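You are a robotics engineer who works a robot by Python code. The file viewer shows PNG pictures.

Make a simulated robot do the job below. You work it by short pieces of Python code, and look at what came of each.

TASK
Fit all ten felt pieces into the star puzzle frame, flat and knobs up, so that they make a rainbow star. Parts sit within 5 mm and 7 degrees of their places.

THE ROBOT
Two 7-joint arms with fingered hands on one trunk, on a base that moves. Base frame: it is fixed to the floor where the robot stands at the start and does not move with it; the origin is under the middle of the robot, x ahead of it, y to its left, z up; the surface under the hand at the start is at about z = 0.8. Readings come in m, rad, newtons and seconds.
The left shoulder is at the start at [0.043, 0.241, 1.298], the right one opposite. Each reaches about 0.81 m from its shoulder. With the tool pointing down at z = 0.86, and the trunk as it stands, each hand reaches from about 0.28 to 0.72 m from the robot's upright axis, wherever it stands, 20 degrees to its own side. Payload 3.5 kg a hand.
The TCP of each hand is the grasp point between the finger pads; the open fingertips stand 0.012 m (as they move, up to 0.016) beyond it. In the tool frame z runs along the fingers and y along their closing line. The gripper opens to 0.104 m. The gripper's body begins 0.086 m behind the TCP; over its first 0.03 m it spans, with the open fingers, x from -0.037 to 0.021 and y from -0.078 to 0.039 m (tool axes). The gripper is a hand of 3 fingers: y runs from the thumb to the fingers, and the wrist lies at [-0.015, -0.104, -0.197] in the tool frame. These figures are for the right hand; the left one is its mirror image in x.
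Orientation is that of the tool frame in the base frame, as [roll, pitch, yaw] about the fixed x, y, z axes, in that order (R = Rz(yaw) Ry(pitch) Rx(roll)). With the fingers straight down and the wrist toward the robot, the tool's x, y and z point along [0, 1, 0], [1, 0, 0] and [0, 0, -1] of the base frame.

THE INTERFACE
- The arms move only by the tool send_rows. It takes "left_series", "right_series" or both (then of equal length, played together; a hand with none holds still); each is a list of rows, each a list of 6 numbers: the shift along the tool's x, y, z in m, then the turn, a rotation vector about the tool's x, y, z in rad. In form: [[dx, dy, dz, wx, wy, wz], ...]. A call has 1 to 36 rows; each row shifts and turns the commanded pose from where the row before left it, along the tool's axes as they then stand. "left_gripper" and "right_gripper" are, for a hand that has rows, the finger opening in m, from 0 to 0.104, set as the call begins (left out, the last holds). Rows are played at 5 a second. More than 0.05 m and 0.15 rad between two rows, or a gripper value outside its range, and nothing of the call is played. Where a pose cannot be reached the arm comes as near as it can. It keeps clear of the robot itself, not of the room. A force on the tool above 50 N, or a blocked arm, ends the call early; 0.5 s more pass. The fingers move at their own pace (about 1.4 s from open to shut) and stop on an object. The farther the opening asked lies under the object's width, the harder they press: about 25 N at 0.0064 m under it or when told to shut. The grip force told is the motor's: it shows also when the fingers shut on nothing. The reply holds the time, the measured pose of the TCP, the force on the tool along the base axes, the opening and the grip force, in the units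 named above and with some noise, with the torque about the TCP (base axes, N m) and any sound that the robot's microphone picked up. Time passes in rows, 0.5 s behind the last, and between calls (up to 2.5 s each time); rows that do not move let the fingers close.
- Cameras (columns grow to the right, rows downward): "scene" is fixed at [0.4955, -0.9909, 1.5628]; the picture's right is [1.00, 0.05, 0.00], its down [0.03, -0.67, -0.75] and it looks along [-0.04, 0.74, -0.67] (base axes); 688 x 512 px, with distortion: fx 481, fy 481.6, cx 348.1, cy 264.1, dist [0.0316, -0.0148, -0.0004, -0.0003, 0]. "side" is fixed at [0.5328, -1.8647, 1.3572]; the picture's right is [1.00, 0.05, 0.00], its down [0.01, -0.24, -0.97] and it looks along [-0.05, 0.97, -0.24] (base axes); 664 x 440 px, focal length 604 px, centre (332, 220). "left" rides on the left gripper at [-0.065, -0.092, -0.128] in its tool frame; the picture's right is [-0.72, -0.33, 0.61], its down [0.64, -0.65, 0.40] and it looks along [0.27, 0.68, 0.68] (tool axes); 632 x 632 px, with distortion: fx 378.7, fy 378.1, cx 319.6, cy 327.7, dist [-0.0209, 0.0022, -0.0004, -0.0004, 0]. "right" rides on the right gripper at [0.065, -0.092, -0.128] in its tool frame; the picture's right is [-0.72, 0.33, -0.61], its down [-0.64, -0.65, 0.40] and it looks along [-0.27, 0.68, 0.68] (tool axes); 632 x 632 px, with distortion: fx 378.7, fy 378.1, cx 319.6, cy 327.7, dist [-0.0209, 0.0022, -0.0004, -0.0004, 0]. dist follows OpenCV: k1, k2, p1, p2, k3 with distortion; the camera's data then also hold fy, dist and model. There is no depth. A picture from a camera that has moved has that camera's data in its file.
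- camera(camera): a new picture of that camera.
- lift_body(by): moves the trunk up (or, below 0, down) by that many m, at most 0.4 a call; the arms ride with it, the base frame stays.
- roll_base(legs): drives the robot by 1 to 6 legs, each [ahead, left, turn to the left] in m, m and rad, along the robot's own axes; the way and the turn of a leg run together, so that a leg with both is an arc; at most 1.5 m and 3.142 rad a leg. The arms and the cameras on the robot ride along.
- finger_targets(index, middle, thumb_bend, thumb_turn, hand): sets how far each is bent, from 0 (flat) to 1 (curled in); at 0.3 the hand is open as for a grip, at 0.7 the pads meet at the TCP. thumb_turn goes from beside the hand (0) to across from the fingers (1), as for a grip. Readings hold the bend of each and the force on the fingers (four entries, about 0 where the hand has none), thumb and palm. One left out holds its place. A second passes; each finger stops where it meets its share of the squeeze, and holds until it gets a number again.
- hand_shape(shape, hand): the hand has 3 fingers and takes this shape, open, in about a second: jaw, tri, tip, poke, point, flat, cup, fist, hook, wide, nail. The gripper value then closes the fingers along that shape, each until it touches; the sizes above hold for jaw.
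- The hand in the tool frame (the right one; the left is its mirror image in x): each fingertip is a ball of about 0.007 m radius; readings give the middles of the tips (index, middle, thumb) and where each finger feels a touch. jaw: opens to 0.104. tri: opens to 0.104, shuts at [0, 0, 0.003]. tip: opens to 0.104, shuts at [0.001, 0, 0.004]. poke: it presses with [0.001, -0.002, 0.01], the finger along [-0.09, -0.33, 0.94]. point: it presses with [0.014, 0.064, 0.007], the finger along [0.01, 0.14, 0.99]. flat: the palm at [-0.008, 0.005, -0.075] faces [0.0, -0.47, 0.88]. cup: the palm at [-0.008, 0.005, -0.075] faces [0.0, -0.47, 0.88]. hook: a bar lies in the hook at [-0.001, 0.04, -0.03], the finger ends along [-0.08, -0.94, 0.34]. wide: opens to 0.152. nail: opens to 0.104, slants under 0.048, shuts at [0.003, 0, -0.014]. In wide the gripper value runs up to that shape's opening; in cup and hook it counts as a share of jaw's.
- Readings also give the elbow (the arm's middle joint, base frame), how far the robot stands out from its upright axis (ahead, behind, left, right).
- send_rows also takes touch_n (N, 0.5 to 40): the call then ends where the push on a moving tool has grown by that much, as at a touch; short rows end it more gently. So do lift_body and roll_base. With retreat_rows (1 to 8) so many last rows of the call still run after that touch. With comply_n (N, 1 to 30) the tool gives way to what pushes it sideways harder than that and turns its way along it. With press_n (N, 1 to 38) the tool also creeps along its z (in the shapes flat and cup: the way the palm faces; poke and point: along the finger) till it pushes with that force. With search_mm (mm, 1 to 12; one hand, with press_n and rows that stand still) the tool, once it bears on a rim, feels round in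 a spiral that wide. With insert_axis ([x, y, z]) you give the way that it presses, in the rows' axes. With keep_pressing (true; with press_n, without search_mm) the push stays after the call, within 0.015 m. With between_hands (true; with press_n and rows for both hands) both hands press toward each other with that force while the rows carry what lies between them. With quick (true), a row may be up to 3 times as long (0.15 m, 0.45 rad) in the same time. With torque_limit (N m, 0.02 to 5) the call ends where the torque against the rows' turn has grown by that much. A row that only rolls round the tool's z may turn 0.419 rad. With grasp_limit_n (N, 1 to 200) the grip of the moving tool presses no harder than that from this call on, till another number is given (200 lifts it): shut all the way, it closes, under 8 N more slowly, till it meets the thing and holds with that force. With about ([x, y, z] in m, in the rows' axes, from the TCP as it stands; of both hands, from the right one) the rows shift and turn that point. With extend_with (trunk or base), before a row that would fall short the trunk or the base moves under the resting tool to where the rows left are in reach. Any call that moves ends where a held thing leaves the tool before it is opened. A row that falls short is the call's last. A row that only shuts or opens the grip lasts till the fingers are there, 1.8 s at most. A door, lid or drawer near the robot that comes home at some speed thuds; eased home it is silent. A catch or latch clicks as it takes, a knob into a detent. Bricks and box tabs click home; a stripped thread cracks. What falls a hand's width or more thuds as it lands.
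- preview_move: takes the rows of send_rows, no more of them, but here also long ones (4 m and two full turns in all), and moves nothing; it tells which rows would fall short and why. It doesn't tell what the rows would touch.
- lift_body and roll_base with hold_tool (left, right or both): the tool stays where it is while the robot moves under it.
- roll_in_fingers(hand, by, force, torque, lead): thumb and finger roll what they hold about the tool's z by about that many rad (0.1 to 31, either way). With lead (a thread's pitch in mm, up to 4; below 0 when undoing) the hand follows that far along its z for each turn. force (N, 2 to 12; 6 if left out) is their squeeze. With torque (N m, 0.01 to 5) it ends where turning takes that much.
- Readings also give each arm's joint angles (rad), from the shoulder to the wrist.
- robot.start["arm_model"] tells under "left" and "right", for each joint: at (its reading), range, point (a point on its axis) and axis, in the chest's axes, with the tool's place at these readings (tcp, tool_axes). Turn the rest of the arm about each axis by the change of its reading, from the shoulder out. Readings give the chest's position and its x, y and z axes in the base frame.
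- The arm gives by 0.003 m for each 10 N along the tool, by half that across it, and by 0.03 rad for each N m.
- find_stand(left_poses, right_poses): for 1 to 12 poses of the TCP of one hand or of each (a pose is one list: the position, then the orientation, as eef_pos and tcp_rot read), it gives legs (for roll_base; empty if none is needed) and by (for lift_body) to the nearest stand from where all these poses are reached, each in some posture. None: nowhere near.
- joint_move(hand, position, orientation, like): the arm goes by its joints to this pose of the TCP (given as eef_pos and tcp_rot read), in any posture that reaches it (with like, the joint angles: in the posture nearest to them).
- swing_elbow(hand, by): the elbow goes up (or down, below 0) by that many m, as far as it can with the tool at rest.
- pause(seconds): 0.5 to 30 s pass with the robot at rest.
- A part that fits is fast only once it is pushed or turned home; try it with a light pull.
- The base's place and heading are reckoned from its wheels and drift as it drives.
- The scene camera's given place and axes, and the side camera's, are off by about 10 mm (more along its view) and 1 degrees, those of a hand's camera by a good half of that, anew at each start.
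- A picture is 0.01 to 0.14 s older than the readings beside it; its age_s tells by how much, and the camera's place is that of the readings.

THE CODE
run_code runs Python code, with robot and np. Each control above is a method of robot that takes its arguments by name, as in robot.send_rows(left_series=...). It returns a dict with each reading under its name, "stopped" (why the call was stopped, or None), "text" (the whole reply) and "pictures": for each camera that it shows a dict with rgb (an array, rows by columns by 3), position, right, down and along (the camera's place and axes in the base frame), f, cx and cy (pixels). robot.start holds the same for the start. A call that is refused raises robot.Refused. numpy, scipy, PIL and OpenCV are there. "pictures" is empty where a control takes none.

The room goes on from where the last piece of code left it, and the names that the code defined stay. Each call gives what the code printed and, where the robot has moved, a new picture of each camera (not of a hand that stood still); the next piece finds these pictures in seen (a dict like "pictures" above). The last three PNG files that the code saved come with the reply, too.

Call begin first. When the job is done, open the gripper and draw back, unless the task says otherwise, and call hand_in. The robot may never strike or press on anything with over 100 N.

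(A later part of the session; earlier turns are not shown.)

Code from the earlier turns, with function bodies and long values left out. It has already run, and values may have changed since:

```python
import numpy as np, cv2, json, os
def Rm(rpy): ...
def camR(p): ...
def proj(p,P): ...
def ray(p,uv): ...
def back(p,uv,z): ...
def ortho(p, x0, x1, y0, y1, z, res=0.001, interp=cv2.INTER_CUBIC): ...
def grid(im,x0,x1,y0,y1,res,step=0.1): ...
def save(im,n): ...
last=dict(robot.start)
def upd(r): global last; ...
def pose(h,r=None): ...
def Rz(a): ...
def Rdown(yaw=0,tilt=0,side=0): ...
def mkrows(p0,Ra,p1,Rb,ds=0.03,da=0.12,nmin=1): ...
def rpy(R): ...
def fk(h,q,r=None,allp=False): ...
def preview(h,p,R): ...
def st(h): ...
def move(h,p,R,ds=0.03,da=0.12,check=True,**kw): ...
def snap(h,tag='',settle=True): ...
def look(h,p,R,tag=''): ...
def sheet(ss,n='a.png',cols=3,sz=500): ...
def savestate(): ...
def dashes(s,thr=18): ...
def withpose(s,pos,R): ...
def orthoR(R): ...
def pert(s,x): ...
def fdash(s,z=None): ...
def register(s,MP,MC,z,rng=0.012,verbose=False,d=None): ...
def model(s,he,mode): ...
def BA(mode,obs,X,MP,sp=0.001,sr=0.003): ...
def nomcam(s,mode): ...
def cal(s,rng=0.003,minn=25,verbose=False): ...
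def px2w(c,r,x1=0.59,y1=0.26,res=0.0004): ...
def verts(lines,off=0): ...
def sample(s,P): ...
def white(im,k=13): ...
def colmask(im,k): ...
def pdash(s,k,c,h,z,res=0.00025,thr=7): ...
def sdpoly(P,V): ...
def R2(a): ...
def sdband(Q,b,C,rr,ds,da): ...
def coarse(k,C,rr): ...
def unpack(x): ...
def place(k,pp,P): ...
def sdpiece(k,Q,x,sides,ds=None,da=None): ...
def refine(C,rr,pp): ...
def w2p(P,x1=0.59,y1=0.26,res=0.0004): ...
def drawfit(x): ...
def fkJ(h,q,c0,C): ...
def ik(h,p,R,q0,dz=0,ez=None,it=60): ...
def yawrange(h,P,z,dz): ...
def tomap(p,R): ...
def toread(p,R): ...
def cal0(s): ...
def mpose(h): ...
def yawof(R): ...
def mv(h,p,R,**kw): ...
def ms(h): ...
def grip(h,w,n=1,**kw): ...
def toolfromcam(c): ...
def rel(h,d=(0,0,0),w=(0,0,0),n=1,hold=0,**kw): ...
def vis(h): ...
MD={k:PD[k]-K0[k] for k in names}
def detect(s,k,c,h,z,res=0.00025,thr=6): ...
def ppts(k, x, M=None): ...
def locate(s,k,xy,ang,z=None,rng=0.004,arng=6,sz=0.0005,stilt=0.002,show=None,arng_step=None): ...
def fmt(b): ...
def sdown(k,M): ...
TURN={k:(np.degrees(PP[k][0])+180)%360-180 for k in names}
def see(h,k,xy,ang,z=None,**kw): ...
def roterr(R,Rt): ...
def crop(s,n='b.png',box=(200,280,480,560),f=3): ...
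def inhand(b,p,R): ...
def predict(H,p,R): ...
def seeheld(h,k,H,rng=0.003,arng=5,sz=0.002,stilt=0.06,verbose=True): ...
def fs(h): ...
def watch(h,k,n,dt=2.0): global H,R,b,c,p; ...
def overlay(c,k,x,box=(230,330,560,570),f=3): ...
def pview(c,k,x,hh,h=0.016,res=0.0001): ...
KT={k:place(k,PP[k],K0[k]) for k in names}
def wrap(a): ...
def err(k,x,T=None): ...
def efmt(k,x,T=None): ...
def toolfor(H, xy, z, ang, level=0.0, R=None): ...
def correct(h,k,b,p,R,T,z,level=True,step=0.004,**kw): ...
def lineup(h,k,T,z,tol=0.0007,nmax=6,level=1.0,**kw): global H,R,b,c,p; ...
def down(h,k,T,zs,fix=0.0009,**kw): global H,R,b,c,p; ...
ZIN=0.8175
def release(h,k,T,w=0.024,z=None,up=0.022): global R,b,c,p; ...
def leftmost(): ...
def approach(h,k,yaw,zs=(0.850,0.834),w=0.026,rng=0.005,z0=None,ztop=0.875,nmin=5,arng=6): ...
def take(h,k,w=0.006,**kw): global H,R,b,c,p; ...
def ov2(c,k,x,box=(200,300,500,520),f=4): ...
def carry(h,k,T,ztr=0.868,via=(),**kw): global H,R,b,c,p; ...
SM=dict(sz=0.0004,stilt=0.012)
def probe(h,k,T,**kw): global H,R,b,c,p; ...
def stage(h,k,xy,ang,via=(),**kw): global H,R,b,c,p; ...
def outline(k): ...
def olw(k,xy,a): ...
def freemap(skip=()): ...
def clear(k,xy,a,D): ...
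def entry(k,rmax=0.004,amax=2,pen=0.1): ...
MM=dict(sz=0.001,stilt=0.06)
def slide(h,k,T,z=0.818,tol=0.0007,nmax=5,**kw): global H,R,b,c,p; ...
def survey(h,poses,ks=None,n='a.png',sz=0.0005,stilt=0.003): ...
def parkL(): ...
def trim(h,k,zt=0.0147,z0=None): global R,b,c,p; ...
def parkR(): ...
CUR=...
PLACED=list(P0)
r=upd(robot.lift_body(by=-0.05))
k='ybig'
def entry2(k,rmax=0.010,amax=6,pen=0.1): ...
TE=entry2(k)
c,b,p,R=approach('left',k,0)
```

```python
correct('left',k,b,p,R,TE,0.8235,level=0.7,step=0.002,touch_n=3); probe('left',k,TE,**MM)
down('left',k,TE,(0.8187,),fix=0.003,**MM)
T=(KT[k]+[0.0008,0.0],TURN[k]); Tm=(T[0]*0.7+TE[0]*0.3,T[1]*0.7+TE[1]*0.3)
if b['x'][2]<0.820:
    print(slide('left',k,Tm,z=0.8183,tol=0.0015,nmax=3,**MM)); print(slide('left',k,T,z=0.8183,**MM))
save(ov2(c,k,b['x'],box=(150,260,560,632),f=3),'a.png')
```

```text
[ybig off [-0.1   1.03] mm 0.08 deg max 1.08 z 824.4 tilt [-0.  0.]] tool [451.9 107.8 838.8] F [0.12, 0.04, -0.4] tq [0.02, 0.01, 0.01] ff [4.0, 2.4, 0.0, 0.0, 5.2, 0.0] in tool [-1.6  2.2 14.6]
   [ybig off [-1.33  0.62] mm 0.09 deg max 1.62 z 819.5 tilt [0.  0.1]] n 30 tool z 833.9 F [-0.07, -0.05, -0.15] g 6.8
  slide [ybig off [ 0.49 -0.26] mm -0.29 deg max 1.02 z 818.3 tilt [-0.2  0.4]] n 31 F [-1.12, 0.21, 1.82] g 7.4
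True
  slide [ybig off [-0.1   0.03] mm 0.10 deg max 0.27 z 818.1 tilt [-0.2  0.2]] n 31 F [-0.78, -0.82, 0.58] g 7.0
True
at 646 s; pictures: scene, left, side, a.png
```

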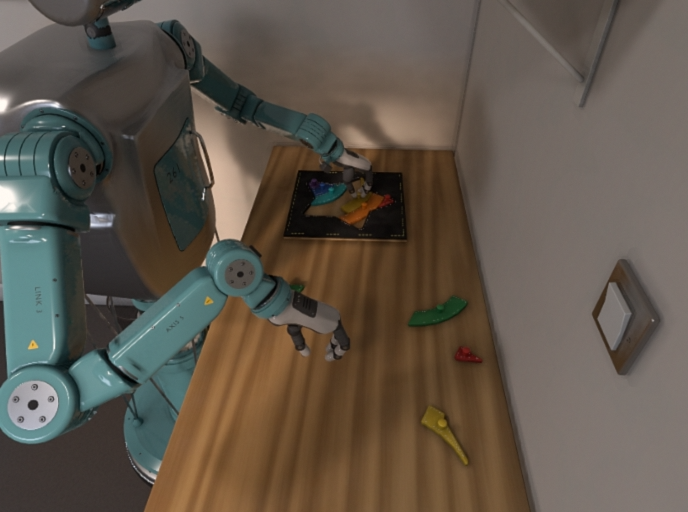

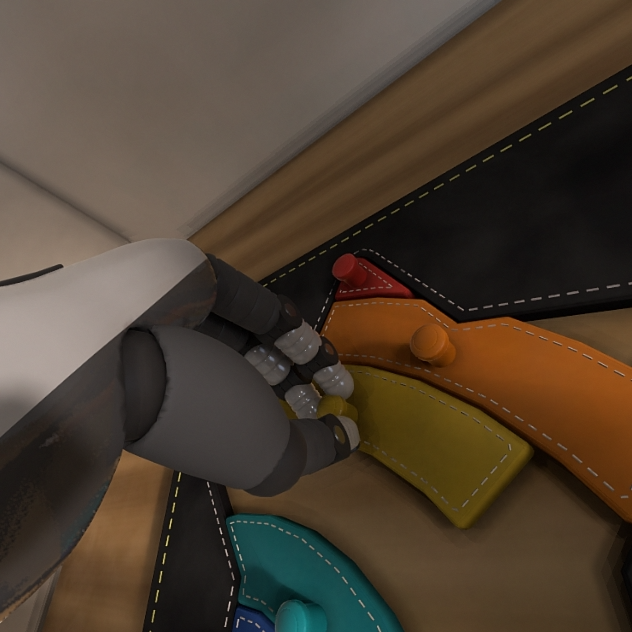

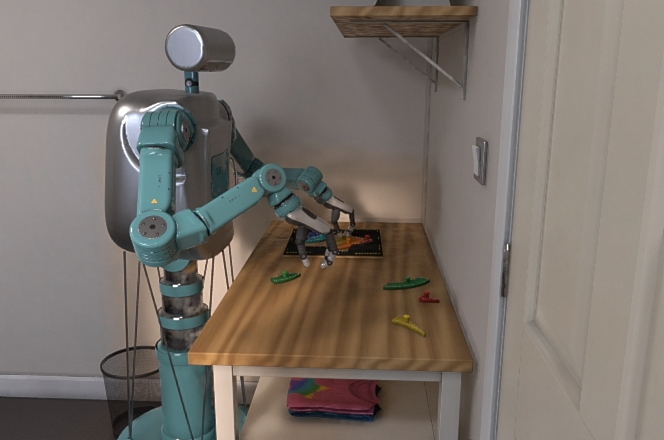

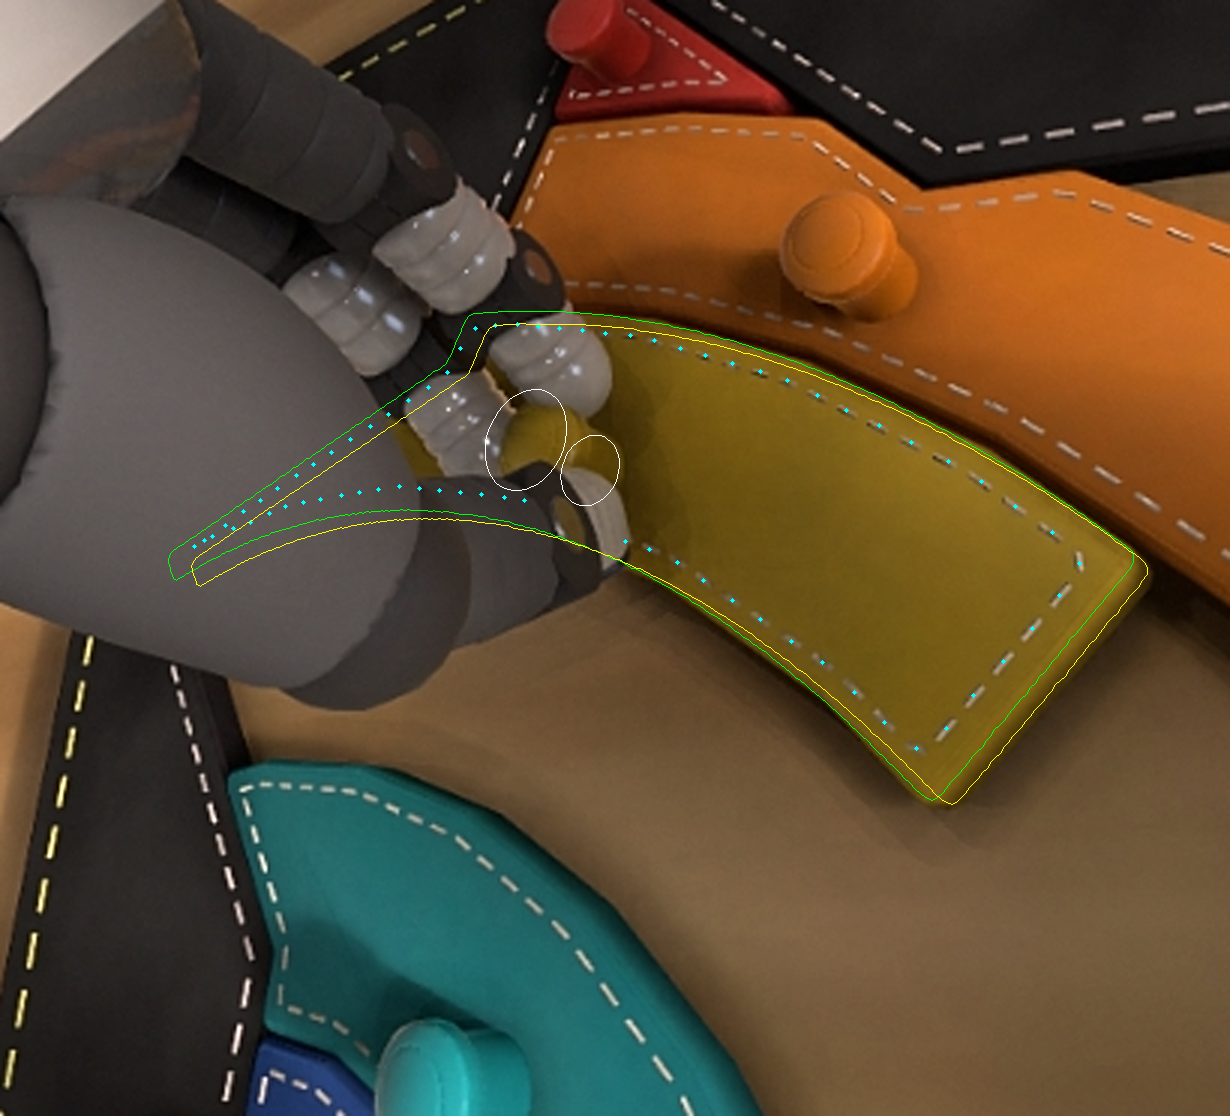

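```python
release('left',k,T); PLACED.append('ybig'); rel('left',(0,0,0.02),n=2)
survey('left',[([0.47,0.17,0.885],Rdown(50)),([0.46,0.20,0.89],Rdown(5))])
mv('left',[0.47,0.14,0.96],Rdown(15))
r=upd(robot.lift_body(by=-0.04)); print(r['stopped'],last['chest position'])
TE=entry2('ysmall',rmax=0.014,amax=8,pen=0.05)
k='ysmall'; mv('right',[0.56,-0.54,0.89],Rdown(15))
c,b,p,R=approach('right',k,15,w=0.027,rng=0.006); trim('right',k); take('right',k,w=0.006,**MM)
save(ov2(c,k,b['x'],box=(150,260,450,560),f=3),'b.png')
```

```text
open [ybig off [-0.23 -0.02] mm 0.17 deg max 0.53 z 818.2 tilt [-0.4  0.3]] n 36    w=0.0248 g=0.0 tips=[[-9.6, 18.1, 3.0], [9.0, 19.1, 4.0], [-0.8, -19.5, 3.2]] ff=[0.0, 0.0, 0.0, 0.0, 0.0, 0.0] bend=[0.62, 0.61, 0.61, 1.0] t=648.4
  up   [ybig off [-0.35 -0.05] mm 0.24 deg max 0.77 z 818.5 tilt [-0.5  0.3]] n 44
   [redL off [0.22 0.33] mm 1.98 deg max 0.88 z 817.8 tilt [0. 0.]] n 12 of 14 nfit 77
   [teal off [-0.21  0.37] mm 0.11 deg max 0.55 z 817.5 tilt [-0.  0.]] n 27 of 59 nfit 77
   [ybig off [0.88 0.28] mm 0.27 deg max 1.20 z 817.6 tilt [-0.1  0.1]] n 54 of 72 nfit 77
   [orange off [ 0.96 -0.44] mm 0.15 deg max 1.25 z 816.5 tilt [-0.5  0. ]] n 34 of 73 nfit 95
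   [redL off [0.26 0.51] mm 1.41 deg max 0.72 z 817.6 tilt [-0.  0.]] n 14 of 14 nfit 95
   [teal off [-0.43  0.55] mm -0.05 deg max 0.76 z 817.4 tilt [-0.1  0. ]] n 30 of 59 nfit 95
   [ybig off [1.05 0.48] mm 0.22 deg max 1.36 z 816.9 tilt [-0.1  0. ]] n 49 of 72 nfit 95
None [0.0504, -0.2098, 1.1893]
  entry ysmall shift [0.77 0.51] turn -0.01 clearance 1.91
  see xyz=[ 630.88 -560.9   808.97] ang=0.23 tilt=[0.01 0.03] n=20/31 rms=0.18 sd=[0.22 0.07 0.38],[0.16 0.11 0.12] tool [ 630.2 -562.8  848.6] nfit 0
  see xyz=[ 629.79 -561.12  809.22] ang=-0.08 tilt=[-0.02 -0.  ] n=20/31 rms=0.22 sd=[0.19 0.07 0.31],[0.14 0.11 0.11] tool [ 628.9 -561.5  833.8] nfit 0
  see xyz=[ 630.76 -560.63  809.14] ang=0.05 tilt=[0.02 0.  ] n=20/31 rms=0.25 sd=[0.21 0.07 0.33],[0.15 0.11 0.11] tool [ 629.  -561.2  825. ] knob in tool [-0.   1.9 15.8]
right p=[ 628.6 -560.4  824.7] yaw=15.34 z-axis=[-0.006  0.006] F=[-0.2, -0.1, 0.7] w=0.0236 g=0.1 el=[ 0.25 -0.61  1.01] q=[ 0.83  0.6  -0.4   1.18  0.85 -1.08 -0.21]
  trim: knob in tool [-0.   2.1 15. ]
  held xyz=[ 632.31 -559.94  809.51] ang=10.40 tilt=[-1.1   1.47] n=17/19 rms=0.25 sd=[0.34 0.11 0.47],[0.28 0.56 0.59] | in tool [ 0.9  3.7 14.8] rel yaw -4.94 nfit 0
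   w=0.0109 g=13.8 tips=[[9.5, 12.5, 2.7], [-8.7, 8.6, 2.1], [1.4, -8.1, 1.1]] ff=[6.9, 4.8, 0.0, 0.0, 7.9, 0.0] bend=[0.66, 0.7, 0.67, 1.0] t=670.3
  held xyz=[ 630.69 -560.01  818.59] ang=10.90 tilt=[0.58 1.45] n=17/21 rms=0.15 sd=[0.34 0.11 0.45],[0.27 0.54 0.55] | in tool [ 0.7  2.5 15.3] rel yaw -4.53 nfit 0
   w=0.0083 g=7.6 tips=[[8.9, 12.3, 4.1], [-9.2, 9.5, 3.6], [-0.1, -9.3, 1.9]] ff=[4.9, 2.6, 0.1, 0.0, 5.6, 0.0] bend=[0.67, 0.69, 0.67, 1.0] t=673.9
at 674 s; pictures: scene, right, left, side, a.png, b.png
```

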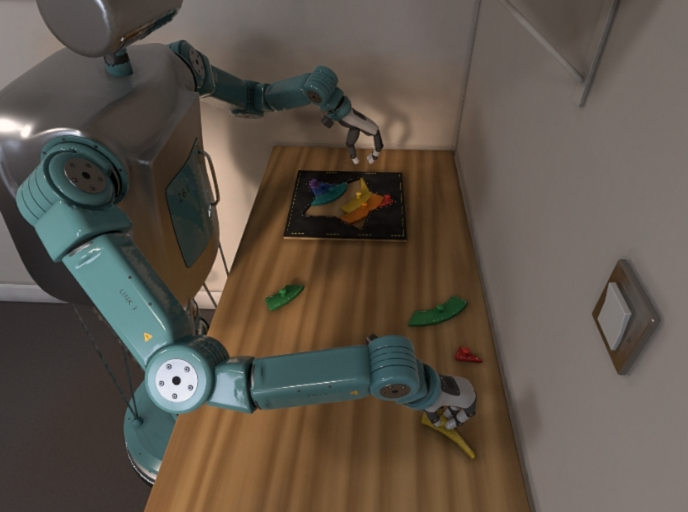

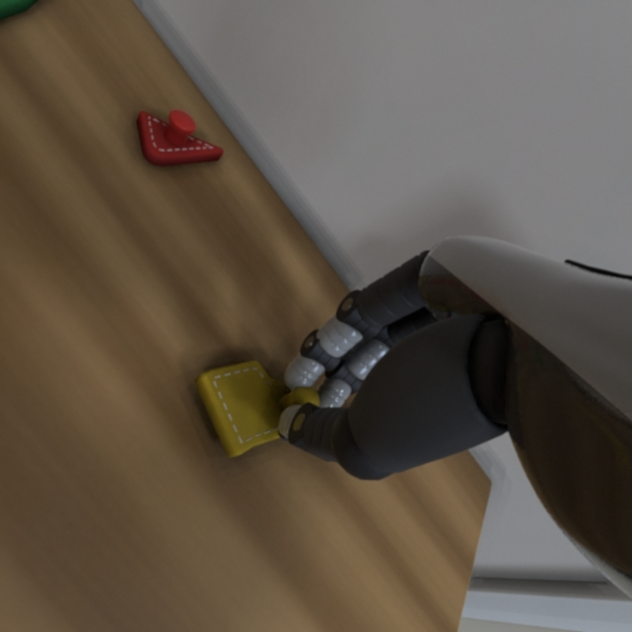

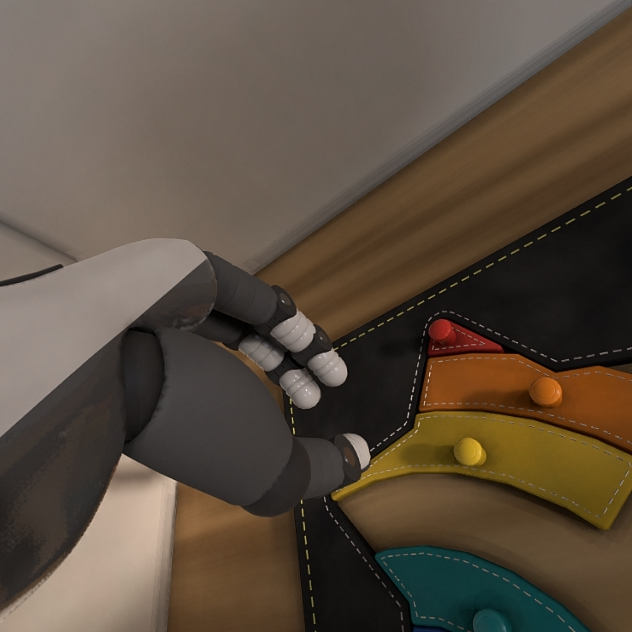

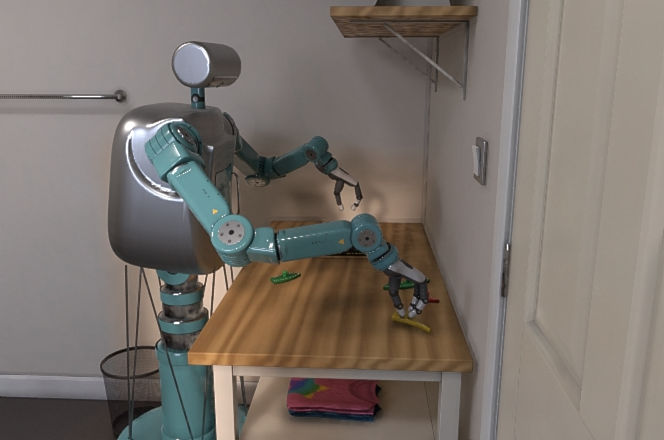

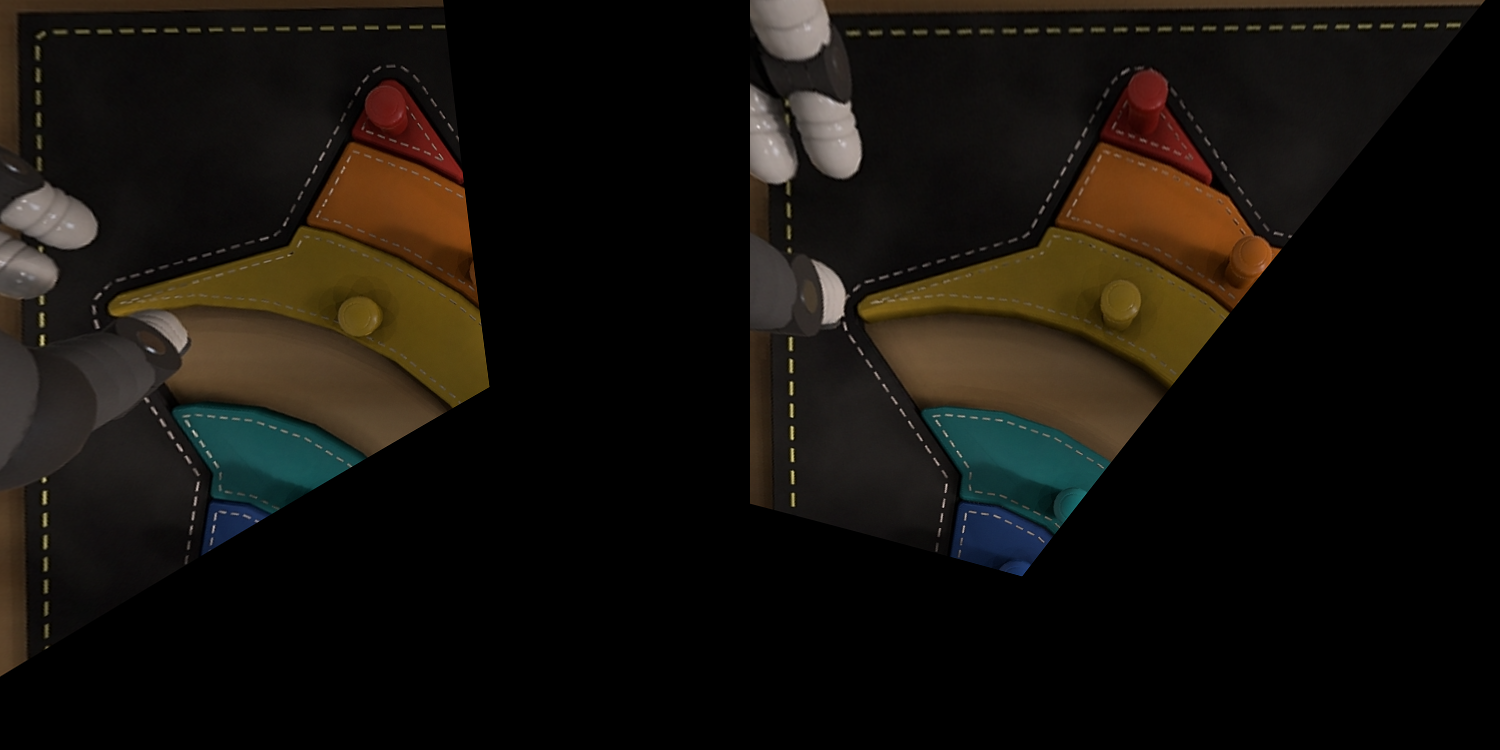

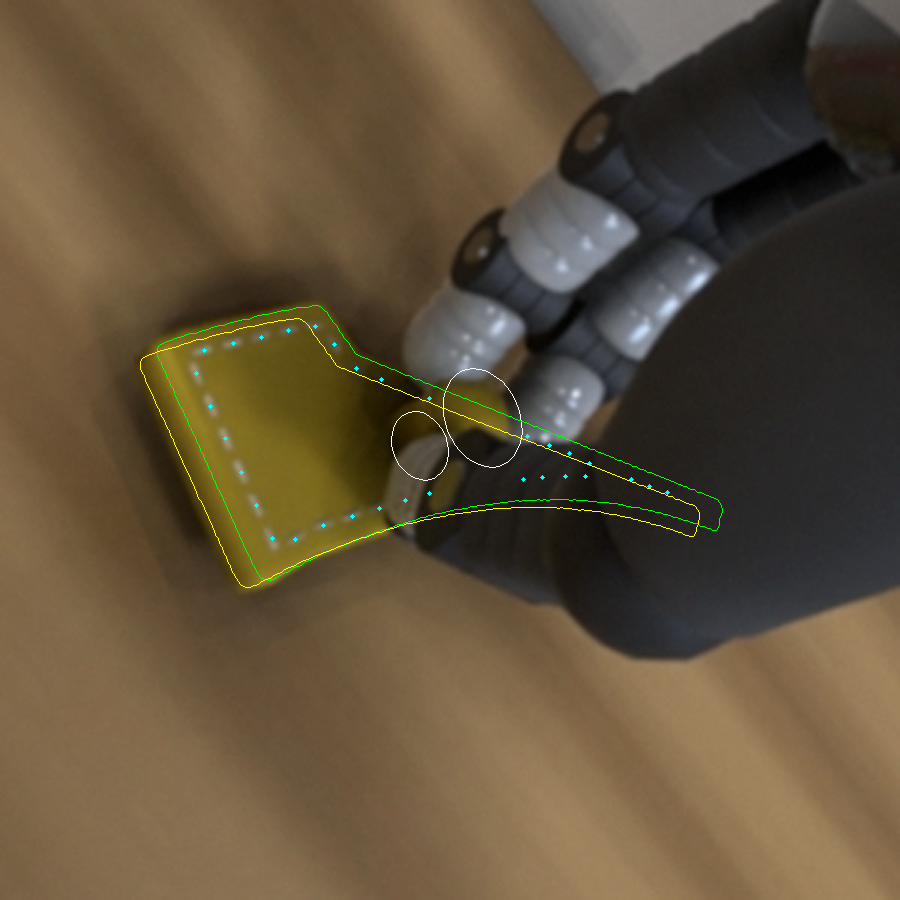

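```python
stage('right',k,(0.41,-0.17),98,via=[([0.52,-0.45,0.868],Rdown(35)),([0.45,-0.30,0.868],Rdown(80))],**MM); print(ms('right'))
rel('right',(0,0,0.03),n=3); mv('right',[0.50,-0.30,0.885],Rdown(50))
k='green'; c,b,p,R=approach('right',k,20,w=0.027,rng=0.006); trim('right',k); take('right',k,w=0.006,**MM)
stage('right',k,(0.52,-0.25),TURN[k],**MM); print(ms('right'))
rel('right',(0,0,0.03),n=3)
mv('right',[0.66,-0.40,0.872],Rdown(-5)); print(ms('right'),last['stands out'])
```

```text
place yaw 102.5
  held xyz=[ 410.07 -170.21  852.85] ang=96.55 tilt=[-1.79  0.61] n=17/18 rms=0.27 sd=[0.13 0.39 0.5 ],[0.32 0.59 0.54] | in tool [ 0.7  2.8 16.1] rel yaw -5.50 nfit 40
  held xyz=[ 410.48 -171.42  816.64] ang=100.08 tilt=[-1.06  0.33] n=18/18 rms=0.28 sd=[0.13 0.39 0.52],[0.28 0.54 0.59] | in tool [ 0.9  2.1 15.2] rel yaw -3.42 nfit 43
   [ysmall off [ 0.55 -1.25] mm -0.60 deg max 1.95 z 810.0 tilt [-1.8  0.5]] n 19 tool z 826.0 F [-0.03, 0.04, 0.02] g 5.5
  open [ysmall off [ 0.27 -1.41] mm 1.45 deg max 2.38 z 809.4 tilt [-0.  -0.5]] n 24    w=0.0231 g=0.0 tips=[[8.9, 19.3, 3.5], [-9.2, 19.0, 4.0], [0.2, -18.9, 2.9]] ff=[0.1, 0.1, 0.0, 0.0, 0.1, 0.0] bend=[0.61, 0.61, 0.61, 1.0] t=689.8
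  up   [ysmall off [ 0.32 -1.11] mm 1.73 deg max 2.30 z 808.9 tilt [-0.1  0.2]] n 24
right p=[ 410.3 -172.2  847.5] yaw=103.53 z-axis=[-0.003 -0.001] F=[0.5, -0.2, -0.1] w=0.0231 g=0.1 el=[ 0.28 -0.49  0.97] q=[ 0.87  0.2  -0.92  1.61  1.18 -1.44 -0.78]
  see xyz=[ 650.06 -292.94  810.25] ang=0.12 tilt=[ 0.   -0.01] n=52/55 rms=0.20 sd=[0.08 0.04 0.15],[0.05 0.1  0.1 ] tool [ 648.5 -292.1  850. ] nfit 0
  see xyz=[ 650.27 -293.41  809.4 ] ang=0.02 tilt=[0.01 0.08] n=49/53 rms=0.20 sd=[0.08 0.04 0.13],[0.06 0.1  0.11] tool [ 649.3 -294.5  832.7] nfit 0
  see xyz=[ 649.46 -292.98  809.27] ang=-0.03 tilt=[-0.02  0.06] n=46/53 rms=0.25 sd=[0.08 0.05 0.13],[0.06 0.1  0.11] tool [ 647.5 -293.6  824.1] knob in tool [-0.   2.1 14.8]
right p=[ 647.9 -294.   823.4] yaw=19.98 z-axis=[-0.001 -0.006] F=[0.0, 1.0, 0.6] w=0.0265 g=0.0 el=[ 0.31 -0.47  1.  ] q=[ 0.96  0.13 -0.67  1.12  0.44 -1.12  0.2 ]
  held xyz=[ 648.72 -293.71  809.34] ang=-1.41 tilt=[-0.01  0.12] n=44/46 rms=0.17 sd=[0.09 0.05 0.15],[0.07 0.2  0.19] | in tool [-0.5  1.2 14.6] rel yaw -21.43 nfit 0
   w=0.0056 g=3.2 tips=[[8.7, 9.6, 4.4], [-9.4, 10.3, 3.9], [-0.1, -11.3, 3.0]] ff=[2.1, 3.4, 0.0, 0.0, 4.1, 0.1] bend=[0.68, 0.67, 0.67, 1.0] t=705.5
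  held xyz=[ 648.92 -294.54  820.43] ang=-2.22 tilt=[-1.64  0.94] n=44/46 rms=0.15 sd=[0.1  0.05 0.16],[0.07 0.21 0.19] | in tool [-1.   1.  14.6] rel yaw -22.24 nfit 0
   w=0.0071 g=4.5 tips=[[8.7, 9.6, 4.4], [-9.3, 9.4, 4.1], [0.0, -10.8, 3.4]] ff=[1.7, 2.0, 0.0, 0.0, 3.1, 0.0] bend=[0.68, 0.68, 0.67, 1.0] t=709.2
  place yaw 24.5
  held xyz=[ 519.95 -248.64  851.95] ang=5.64 tilt=[ 2.25 -0.53] n=40/42 rms=0.23 sd=[0.1  0.05 0.16],[0.08 0.22 0.23] | in tool [-0.3  1.1 15.1] rel yaw -18.68 nfit 0
  held xyz=[ 519.33 -249.38  817.41] ang=0.32 tilt=[1.28 0.47] n=42/43 rms=0.22 sd=[0.1  0.06 0.17],[0.08 0.2  0.2 ] | in tool [-0.3  0.6 15.1] rel yaw -20.75 nfit 0
   [green off [-0.58  0.98] mm -1.45 deg max 2.93 z 810.0 tilt [-0.4  0.3]] n 41 tool z 825.1 F [0.23, 0.24, -0.07] g 3.6
  open [green off [-0.75  0.82] mm -1.41 deg max 2.84 z 809.6 tilt [0.  0.1]] n 46    w=0.0223 g=0.1 tips=[[8.3, 18.9, 3.2], [-8.4, 19.4, 4.7], [-0.6, -18.6, 3.2]] ff=[0.0, 0.1, 0.0, 0.1, 0.0, 0.0] bend=[0.6, 0.61, 0.61, 1.0] t=721.0
  up   [green off [-0.04  0.51] mm -1.38 deg max 2.19 z 809.7 tilt [-0.1 -0. ]] n 50
right p=[ 519.5 -248.1  847. ] yaw=21.01 z-axis=[-0.005  0.001] F=[-0.2, -0.6, 0.0] w=0.0223 g=0.1 el=[ 0.25 -0.5   0.95] q=[ 0.72  0.23 -0.77  1.78  0.3  -1.44  0.49]
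right p=[ 660.3 -399.4  873.5] yaw=-5.12 z-axis=[-0.     0.005] F=[0.3, 0.4, 0.1] w=0.0224 g=0.0 el=[ 0.3  -0.52  1.  ] q=[ 0.97  0.27 -0.57  1.28  0.29 -1.33  0.54] [0.717, 0.24, 0.557, 0.38]
at 726 s; pictures: scene, right, side
```

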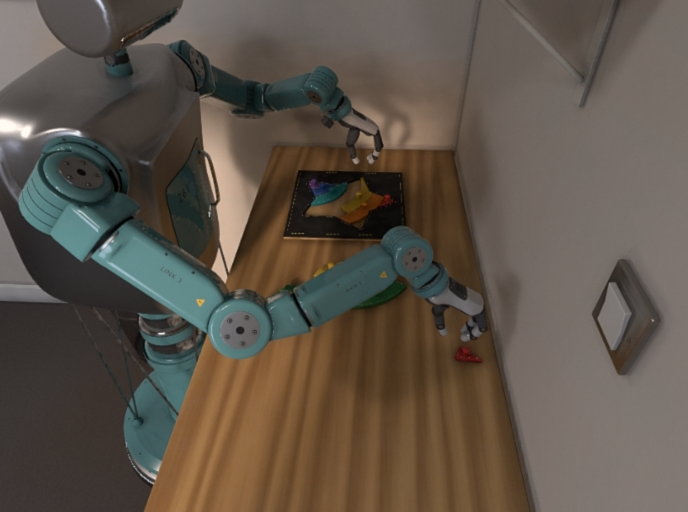

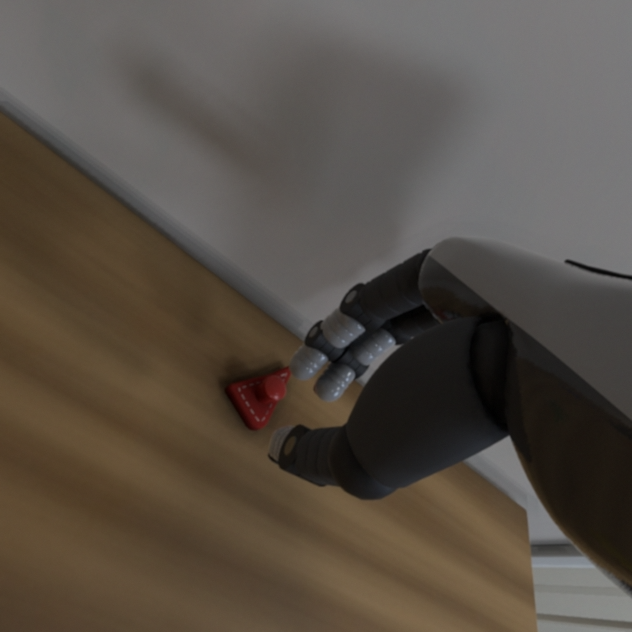

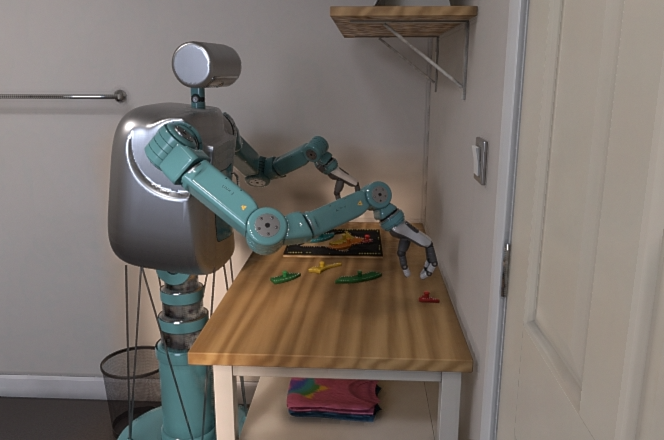

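```python
_Rdown=Rdown
def Rdown(yaw=0,tilt=0,side=0): return _Rdown(yaw,tilt-4,side)
try:
    k='redR'
    mv('right',[0.675,-0.403,0.865],Rdown(0),touch_n=4); print(ms('right'),last['stands out'])
    c,b,p,R=approach('right',k,0,w=0.024,rng=0.004,ztop=0.860); print(last['stands out'],fs('right'))
finally:
    Rdown=_Rdown
im1=ov2(c,k,b['x'],box=(200,330,400,500)); save(im1,'a.png')
```

```text
right p=[ 674.7 -402.1  864.6] yaw=0.07 z-axis=[ 0.078 -0.007] F=[0.4, 0.4, -0.5] w=0.0224 g=0.0 el=[ 0.3  -0.52  1.  ] q=[ 0.95  0.29 -0.58  1.25  0.31 -1.19  0.46] [0.73, 0.24, 0.557, 0.386]
  see xyz=[ 689.37 -402.8   810.01] ang=0.29 tilt=[-0.01 -0.04] n=12/15 rms=0.37 sd=[0.45 0.28 0.74],[0.3  0.11 0.12] tool [ 690.1 -402.1  848.6] nfit 0
  see xyz=[ 690.18 -402.86  809.46] ang=0.31 tilt=[-0.01 -0.  ] n=9/10 rms=0.30 sd=[0.34 0.2  0.5 ],[0.34 0.11 0.11] tool [ 688.7 -402.5  834.1] nfit 0
  see xyz=[ 689.82 -403.53  809.22] ang=-0.89 tilt=[0.01 0.  ] n=7/13 rms=0.38 sd=[0.38 0.23 0.49],[0.74 0.12 0.11] tool [ 687.2 -403.5  824.1] knob in tool [ 0.1  1.6 15. ]
right p=[ 687.1 -402.5  823.9] yaw=0.01 z-axis=[ 0.068 -0.006] F=[0.4, 0.4, 0.5] w=0.0224 g=0.0 el=[ 0.31 -0.5   1.  ] q=[ 0.96  0.24 -0.59  1.07  0.3  -1.04  0.43]
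[0.743, 0.24, 0.557, 0.37]    w=0.0224 g=0.0 tips=[[8.3, 18.9, 3.2], [-8.4, 19.4, 4.7], [-0.6, -18.6, 3.2]] ff=[0.0, 0.0, 0.0, 0.1, 0.0, 0.1] bend=[0.6, 0.61, 0.61, 1.0] t=732.2
at 732 s; pictures: scene, right, side, a.png
```

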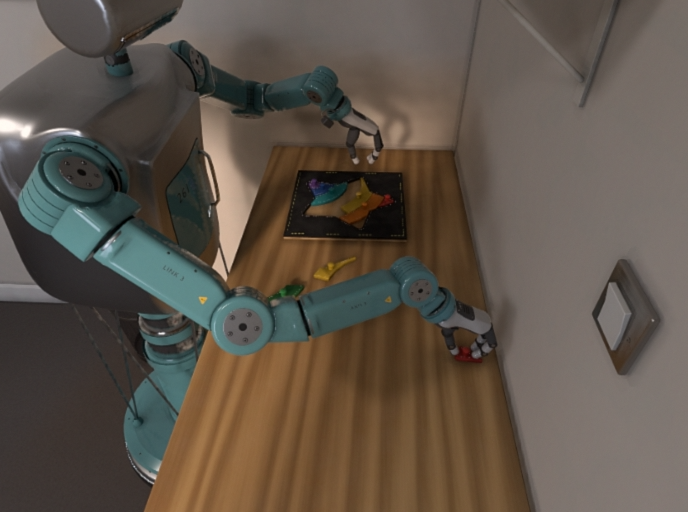

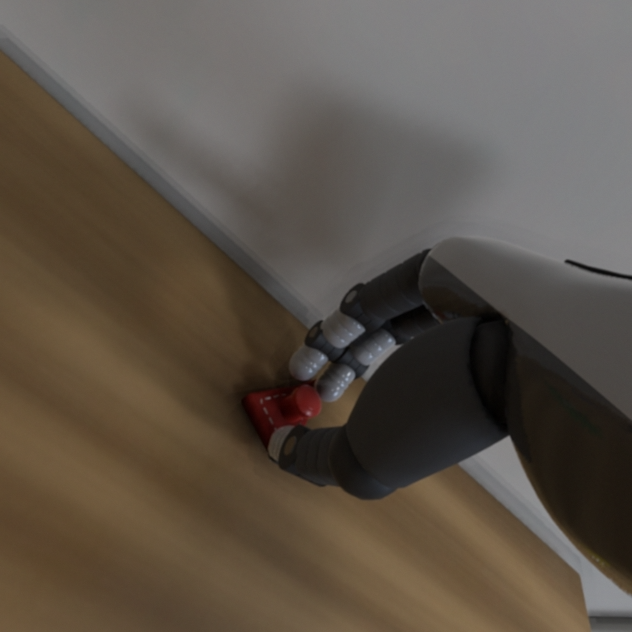

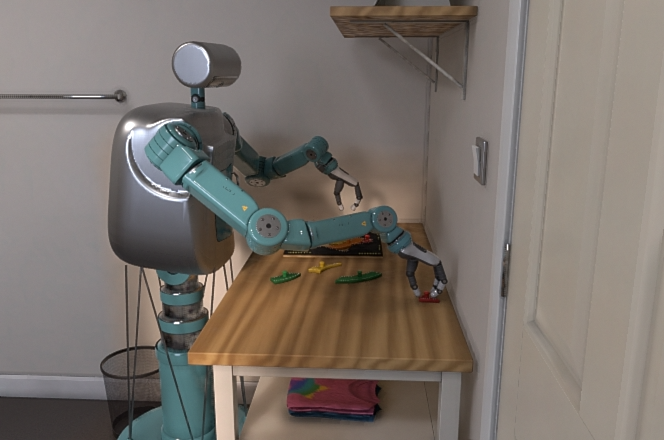

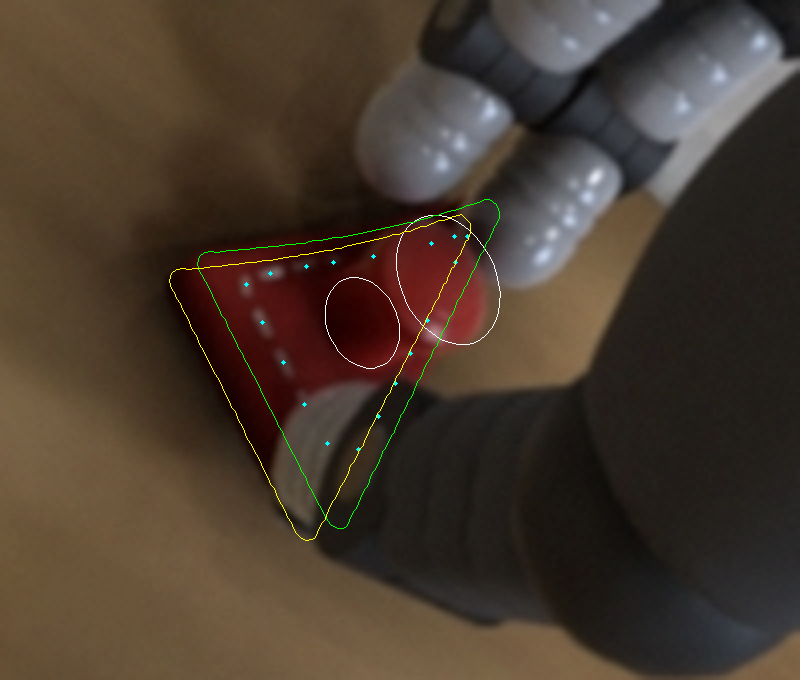

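```python
def seeheld(h,k,H,rng=0.003,arng=5,sz=0.002,stilt=0.06,verbose=True):
    s=snap(h,k); c=cal(s); p,R=toolfromcam(c); q,a=predict(H,p,R)
    b=locate(c,k,q[:2],a,q[2],rng=rng,arng=arng,sz=sz,stilt=stilt)
    if b is None or b['n']<5:
        print('  held: not located, using the last hold; w',last[h+'_width'],'g',last[h+'_grasp_force'])
        return c,dict(x=np.r_[q,np.radians(a),0,0],n=0,nd=0,rms=0,sd=np.zeros(6)),p,R,H
    H2=inhand(b,p,R)
    if verbose: print('  held',fmt(b),'| in tool',(H2[0]*1000).round(1),'rel yaw %.2f'%((np.degrees(b['x'][3])-yawof(R)+180)%360-180),'nfit',c['nfit'])
    return c,b,p,R,H2
def release(h,k,T,w=0.024,z=None,up=0.022):
    global c,b,p,R
    z=z or ZIN; x=b['x']; small=len(MD[k])<20; kw=dict(sz=0.0005,stilt=0.01) if small else dict(sz=0.002,stilt=0.03)
    grip(h,w,n=3); c,b2,p,R=see(h,k,x[:2],np.degrees(x[3]),z,rng=0.003,arng=8,**kw)
    if b2 and b2['n']>=5: b=b2; print('  open',efmt(k,b['x'],T),'n',b['n'],fs(h))
    rel(h,(0,0,up),n=5); x=b['x']
    c,b2,p,R=see(h,k,x[:2],np.degrees(x[3]),z,rng=0.003,arng=8,**kw)
    if b2 and b2['n']>=5: b=b2; print('  up  ',efmt(k,b['x'],T),'n',b['n'])
    CUR[k]=[b['x'][:2],np.degrees(b['x'][3])]
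take('right',k,w=0.006,**SM); im1=ov2(c,k,b['x'],box=(200,330,400,500))
rel('right',(-0.03,0,0.01),n=4)
stage('right',k,(0.52,-0.125),62,via=[([0.58,-0.35,0.868],Rdown(20))],**SM); print(ms('right'))
save(np.hstack([im1,ov2(c,k,b['x'],box=(200,330,400,500))]),'a.png')
rel('right',(0,0,0.03),n=3); mv('right',[0.47,-0.36,0.90],Rdown(30)); parkR()
```

```text
held xyz=[ 690.04 -404.92  809.71] ang=-1.96 tilt=[0.34 0.08] n=8/8 rms=0.32 sd=[0.31 0.24 0.38],[0.86 0.76 0.66] | in tool [-0.9  1.6 15. ] rel yaw -1.87 nfit 0
   w=0.0103 g=18.3 tips=[[9.4, 9.4, 2.3], [-7.1, 11.4, 2.4], [0.5, -8.2, 0.6]] ff=[6.5, 11.4, 0.0, 0.0, 14.7, 0.0] bend=[0.7, 0.68, 0.66, 1.0] t=735.5
  held xyz=[ 690.71 -404.2   819.36] ang=-1.52 tilt=[0.41 0.07] n=8/9 rms=0.27 sd=[0.31 0.24 0.39],[0.85 0.81 0.66] | in tool [-0.9  1.5 14.9] rel yaw -1.50 nfit 0
   w=0.0109 g=18.5 tips=[[9.4, 9.4, 2.3], [-7.1, 11.4, 2.4], [0.5, -8.2, 0.6]] ff=[6.7, 11.0, 0.0, 0.0, 13.8, 0.0] bend=[0.7, 0.68, 0.66, 1.0] t=738.9
  place yaw 63.5
  held xyz=[ 524.61 -126.13  855.06] ang=60.22 tilt=[-0.56  0.28] n=8/8 rms=0.27 sd=[0.28 0.24 0.38],[0.89 0.96 0.74] | in tool [-1.7  2.1 14.9] rel yaw -3.10 nfit 124
  held xyz=[ 519.41 -126.16  816.61] ang=62.77 tilt=[-1.57  0.42] n=9/10 rms=0.22 sd=[0.27 0.23 0.39],[0.81 1.27 0.78] | in tool [-1.8  1.9 14.9] rel yaw -2.57 nfit 107
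   [redR off [-0.84 -1.57] mm 0.61 deg max 1.95 z 810.1 tilt [-0.3  0.1]] n 8 tool z 825.0 F [0.27, -0.24, 2.37] g 16.8
  open [redR off [-0.25 -0.3 ] mm 2.74 deg max 1.12 z 809.6 tilt [ 0.2 -1.5]] n 7    w=0.0243 g=0.1 tips=[[8.5, 18.1, 4.0], [-8.2, 20.7, 3.4], [-0.7, -18.9, 2.9]] ff=[0.1, 0.0, 0.0, 0.1, 0.0, 0.1] bend=[0.61, 0.61, 0.61, 1.0] t=753.5
  up   [redR off [-0.69 -0.68] mm 1.91 deg max 1.43 z 809.5 tilt [0.5 0. ]] n 10
right p=[ 515.6 -127.   846.3] yaw=65.30 z-axis=[ 0.    -0.002] F=[0.2, 0.7, -0.3] w=0.0243 g=0.0 el=[ 0.3  -0.44  0.99] q=[ 0.95  0.02 -0.88  1.34  0.79 -1.22 -0.25]
at 761 s; pictures: scene, right, side, a.png
```

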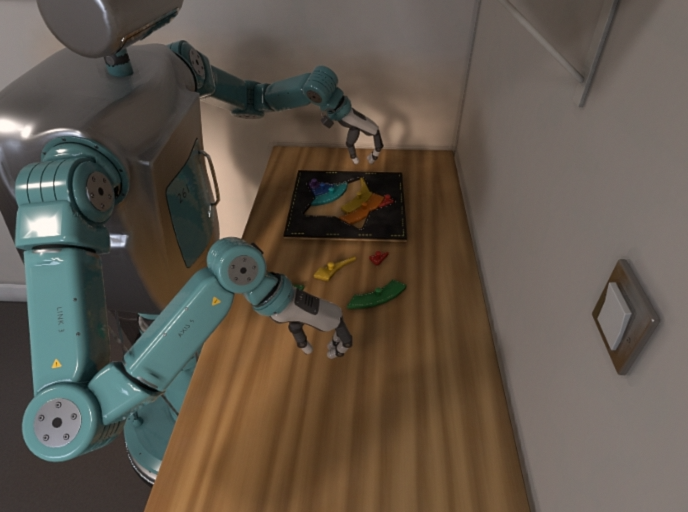

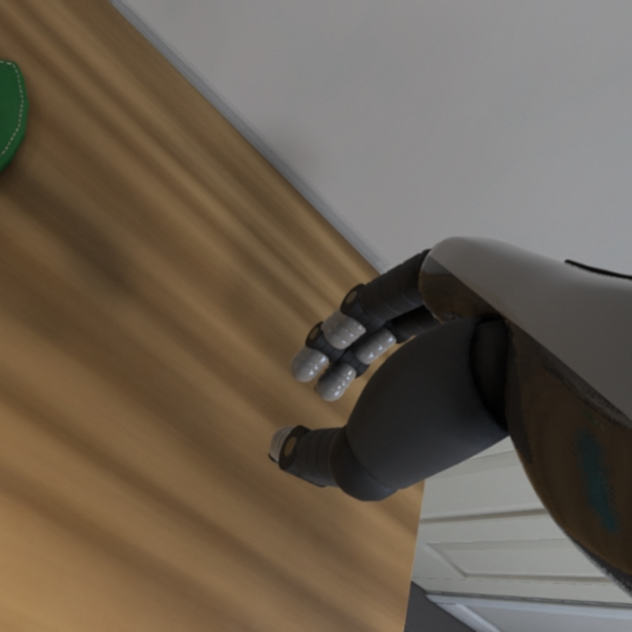

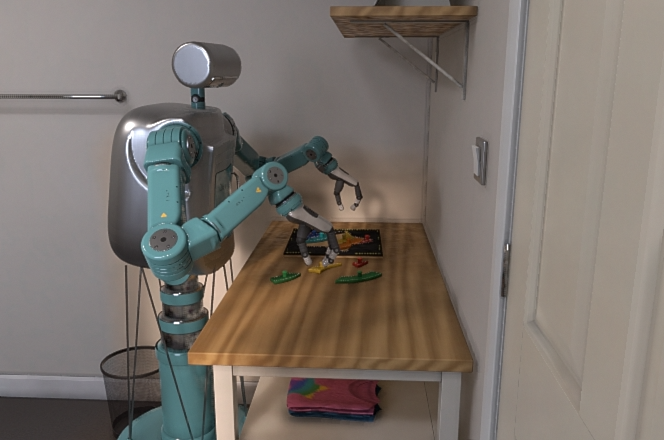

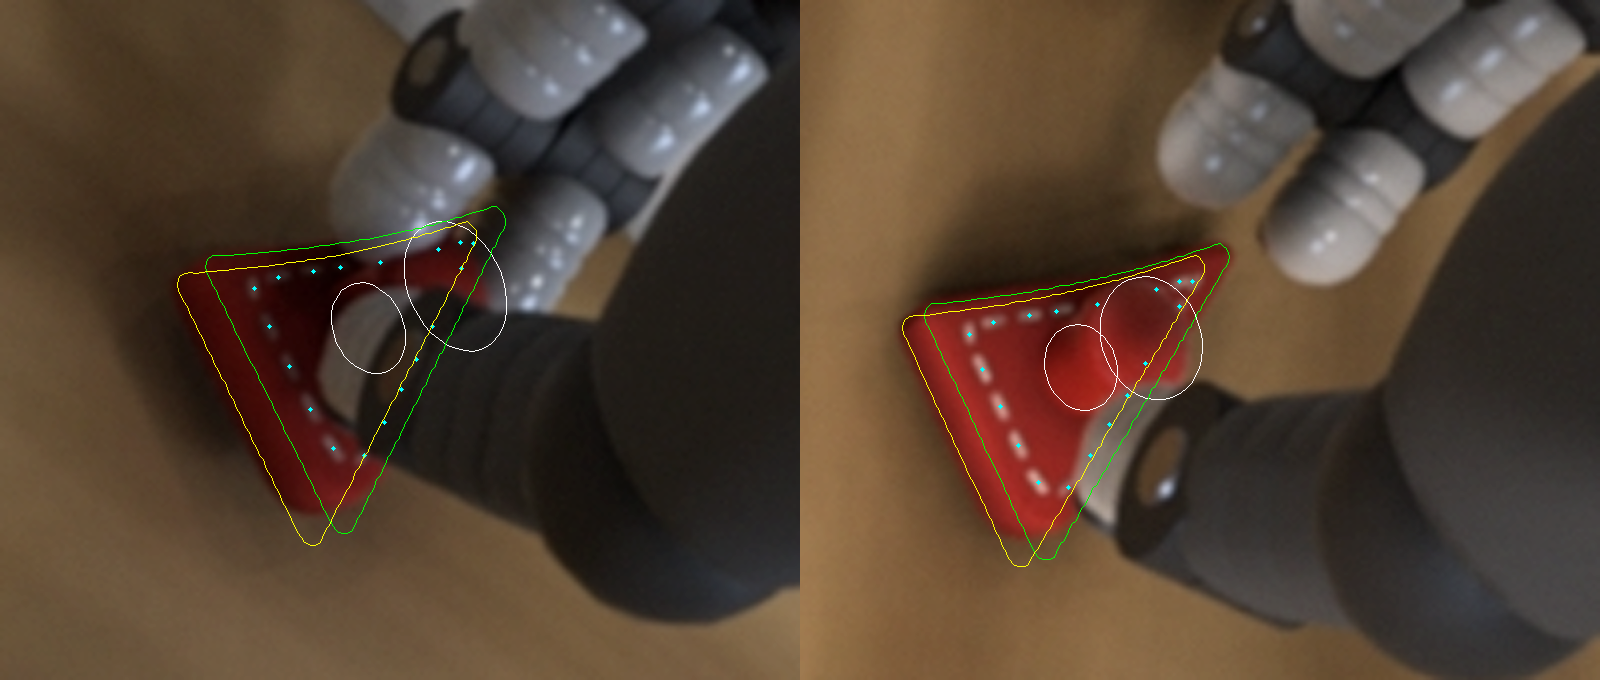

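```python
savestate()
r=upd(robot.lift_body(by=0.04)); print(r['stopped'],last['chest position'])
survey('left',[([0.45,0.05,0.885],Rdown(10)),([0.43,0.08,0.88],Rdown(45))])
VW=[]
for P,y in (([0.54,-0.07,0.875],10),([0.49,-0.09,0.87],45),([0.44,-0.12,0.875],20),([0.40,-0.10,0.875],-20),([0.48,-0.12,0.875],-50)):
    mv('left',P,Rdown(y)); VW.append(cal(snap('left','stage')))
sheet(VW,'b.png')
for k in ('redR','ysmall'):
    for c in VW:
        bb=locate(c,k,*CUR[k],rng=0.003,arng=4); print(k,fmt(bb),c['nfit'])
```

```text
None [0.0395, -0.21, 1.2288]
   [orange off [ 0.07 -0.49] mm 0.13 deg max 0.66 z 817.7 tilt [-0.1  0. ]] n 53 of 73 nfit 102
   [teal off [-0.49  0.16] mm -0.06 deg max 0.58 z 817.7 tilt [ 0.1 -0. ]] n 36 of 59 nfit 102
   [orange off [ 0.12 -0.39] mm 0.23 deg max 0.69 z 817.6 tilt [-0.1  0.2]] n 69 of 73 nfit 119
   [redL off [0.11 0.34] mm 2.39 deg max 0.93 z 817.7 tilt [ 0. -0.]] n 12 of 14 nfit 119
   [purple off [-0.17  0.15] mm 1.62 deg max 0.64 z 817.5 tilt [-0.  0.]] n 11 of 16 nfit 119
   [blue off [-0.03  0.61] mm -0.19 deg max 0.70 z 817.5 tilt [-0.  0.]] n 19 of 34 nfit 119
   [teal off [-0.61  0.45] mm 0.03 deg max 0.79 z 817.2 tilt [0.  0.1]] n 27 of 59 nfit 119
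   [ybig off [0.72 0.09] mm 0.22 deg max 0.98 z 817.7 tilt [-0.1  0.2]] n 38 of 72 nfit 119
redR xyz=[ 519.42 -125.74  810.2 ] ang=63.28 tilt=[ 0.02 -0.03] n=14/21 rms=0.25 sd=[0.17 0.09 0.69],[0.21 0.12 0.12] 76
redR xyz=[ 519.68 -125.65  809.27] ang=63.41 tilt=[ 0.   -0.01] n=15/22 rms=0.20 sd=[0.11 0.16 0.41],[0.21 0.11 0.11] 62
redR xyz=[ 519.5  -125.39  809.21] ang=63.20 tilt=[-0.    0.02] n=13/20 rms=0.33 sd=[0.33 0.23 0.48],[0.45 0.11 0.12] 39
redR xyz=[ 519.51 -125.14  809.27] ang=64.11 tilt=[0. 0.] n=7/9 rms=0.25 sd=[0.6  0.15 0.5 ],[0.94 0.11 0.11] 55
redR xyz=[ 518.76 -125.7   809.4 ] ang=63.44 tilt=[-0.01 -0.  ] n=9/15 rms=0.40 sd=[0.37 0.16 0.5 ],[0.65 0.11 0.11] 0
ysmall None 76
ysmall xyz=[ 410.57 -171.45  808.9 ] ang=99.92 tilt=[-0.01  0.01] n=9/17 rms=0.27 sd=[0.24 0.25 0.58],[0.43 0.12 0.12] 62
ysmall xyz=[ 410.4  -171.27  809.5 ] ang=99.58 tilt=[ 0.04 -0.03] n=31/51 rms=0.31 sd=[0.04 0.05 0.23],[0.08 0.12 0.12] 39
ysmall xyz=[ 410.15 -171.08  809.69] ang=99.53 tilt=[-0.01 -0.01] n=28/59 rms=0.33 sd=[0.17 0.09 0.32],[0.11 0.11 0.11] 55
ysmall xyz=[ 409.11 -170.95  810.55] ang=99.43 tilt=[-0.05  0.05] n=29/47 rms=0.31 sd=[0.05 0.11 0.26],[0.09 0.12 0.13] 0
at 776 s; pictures: scene, right, left, side, a.png, b.png
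```

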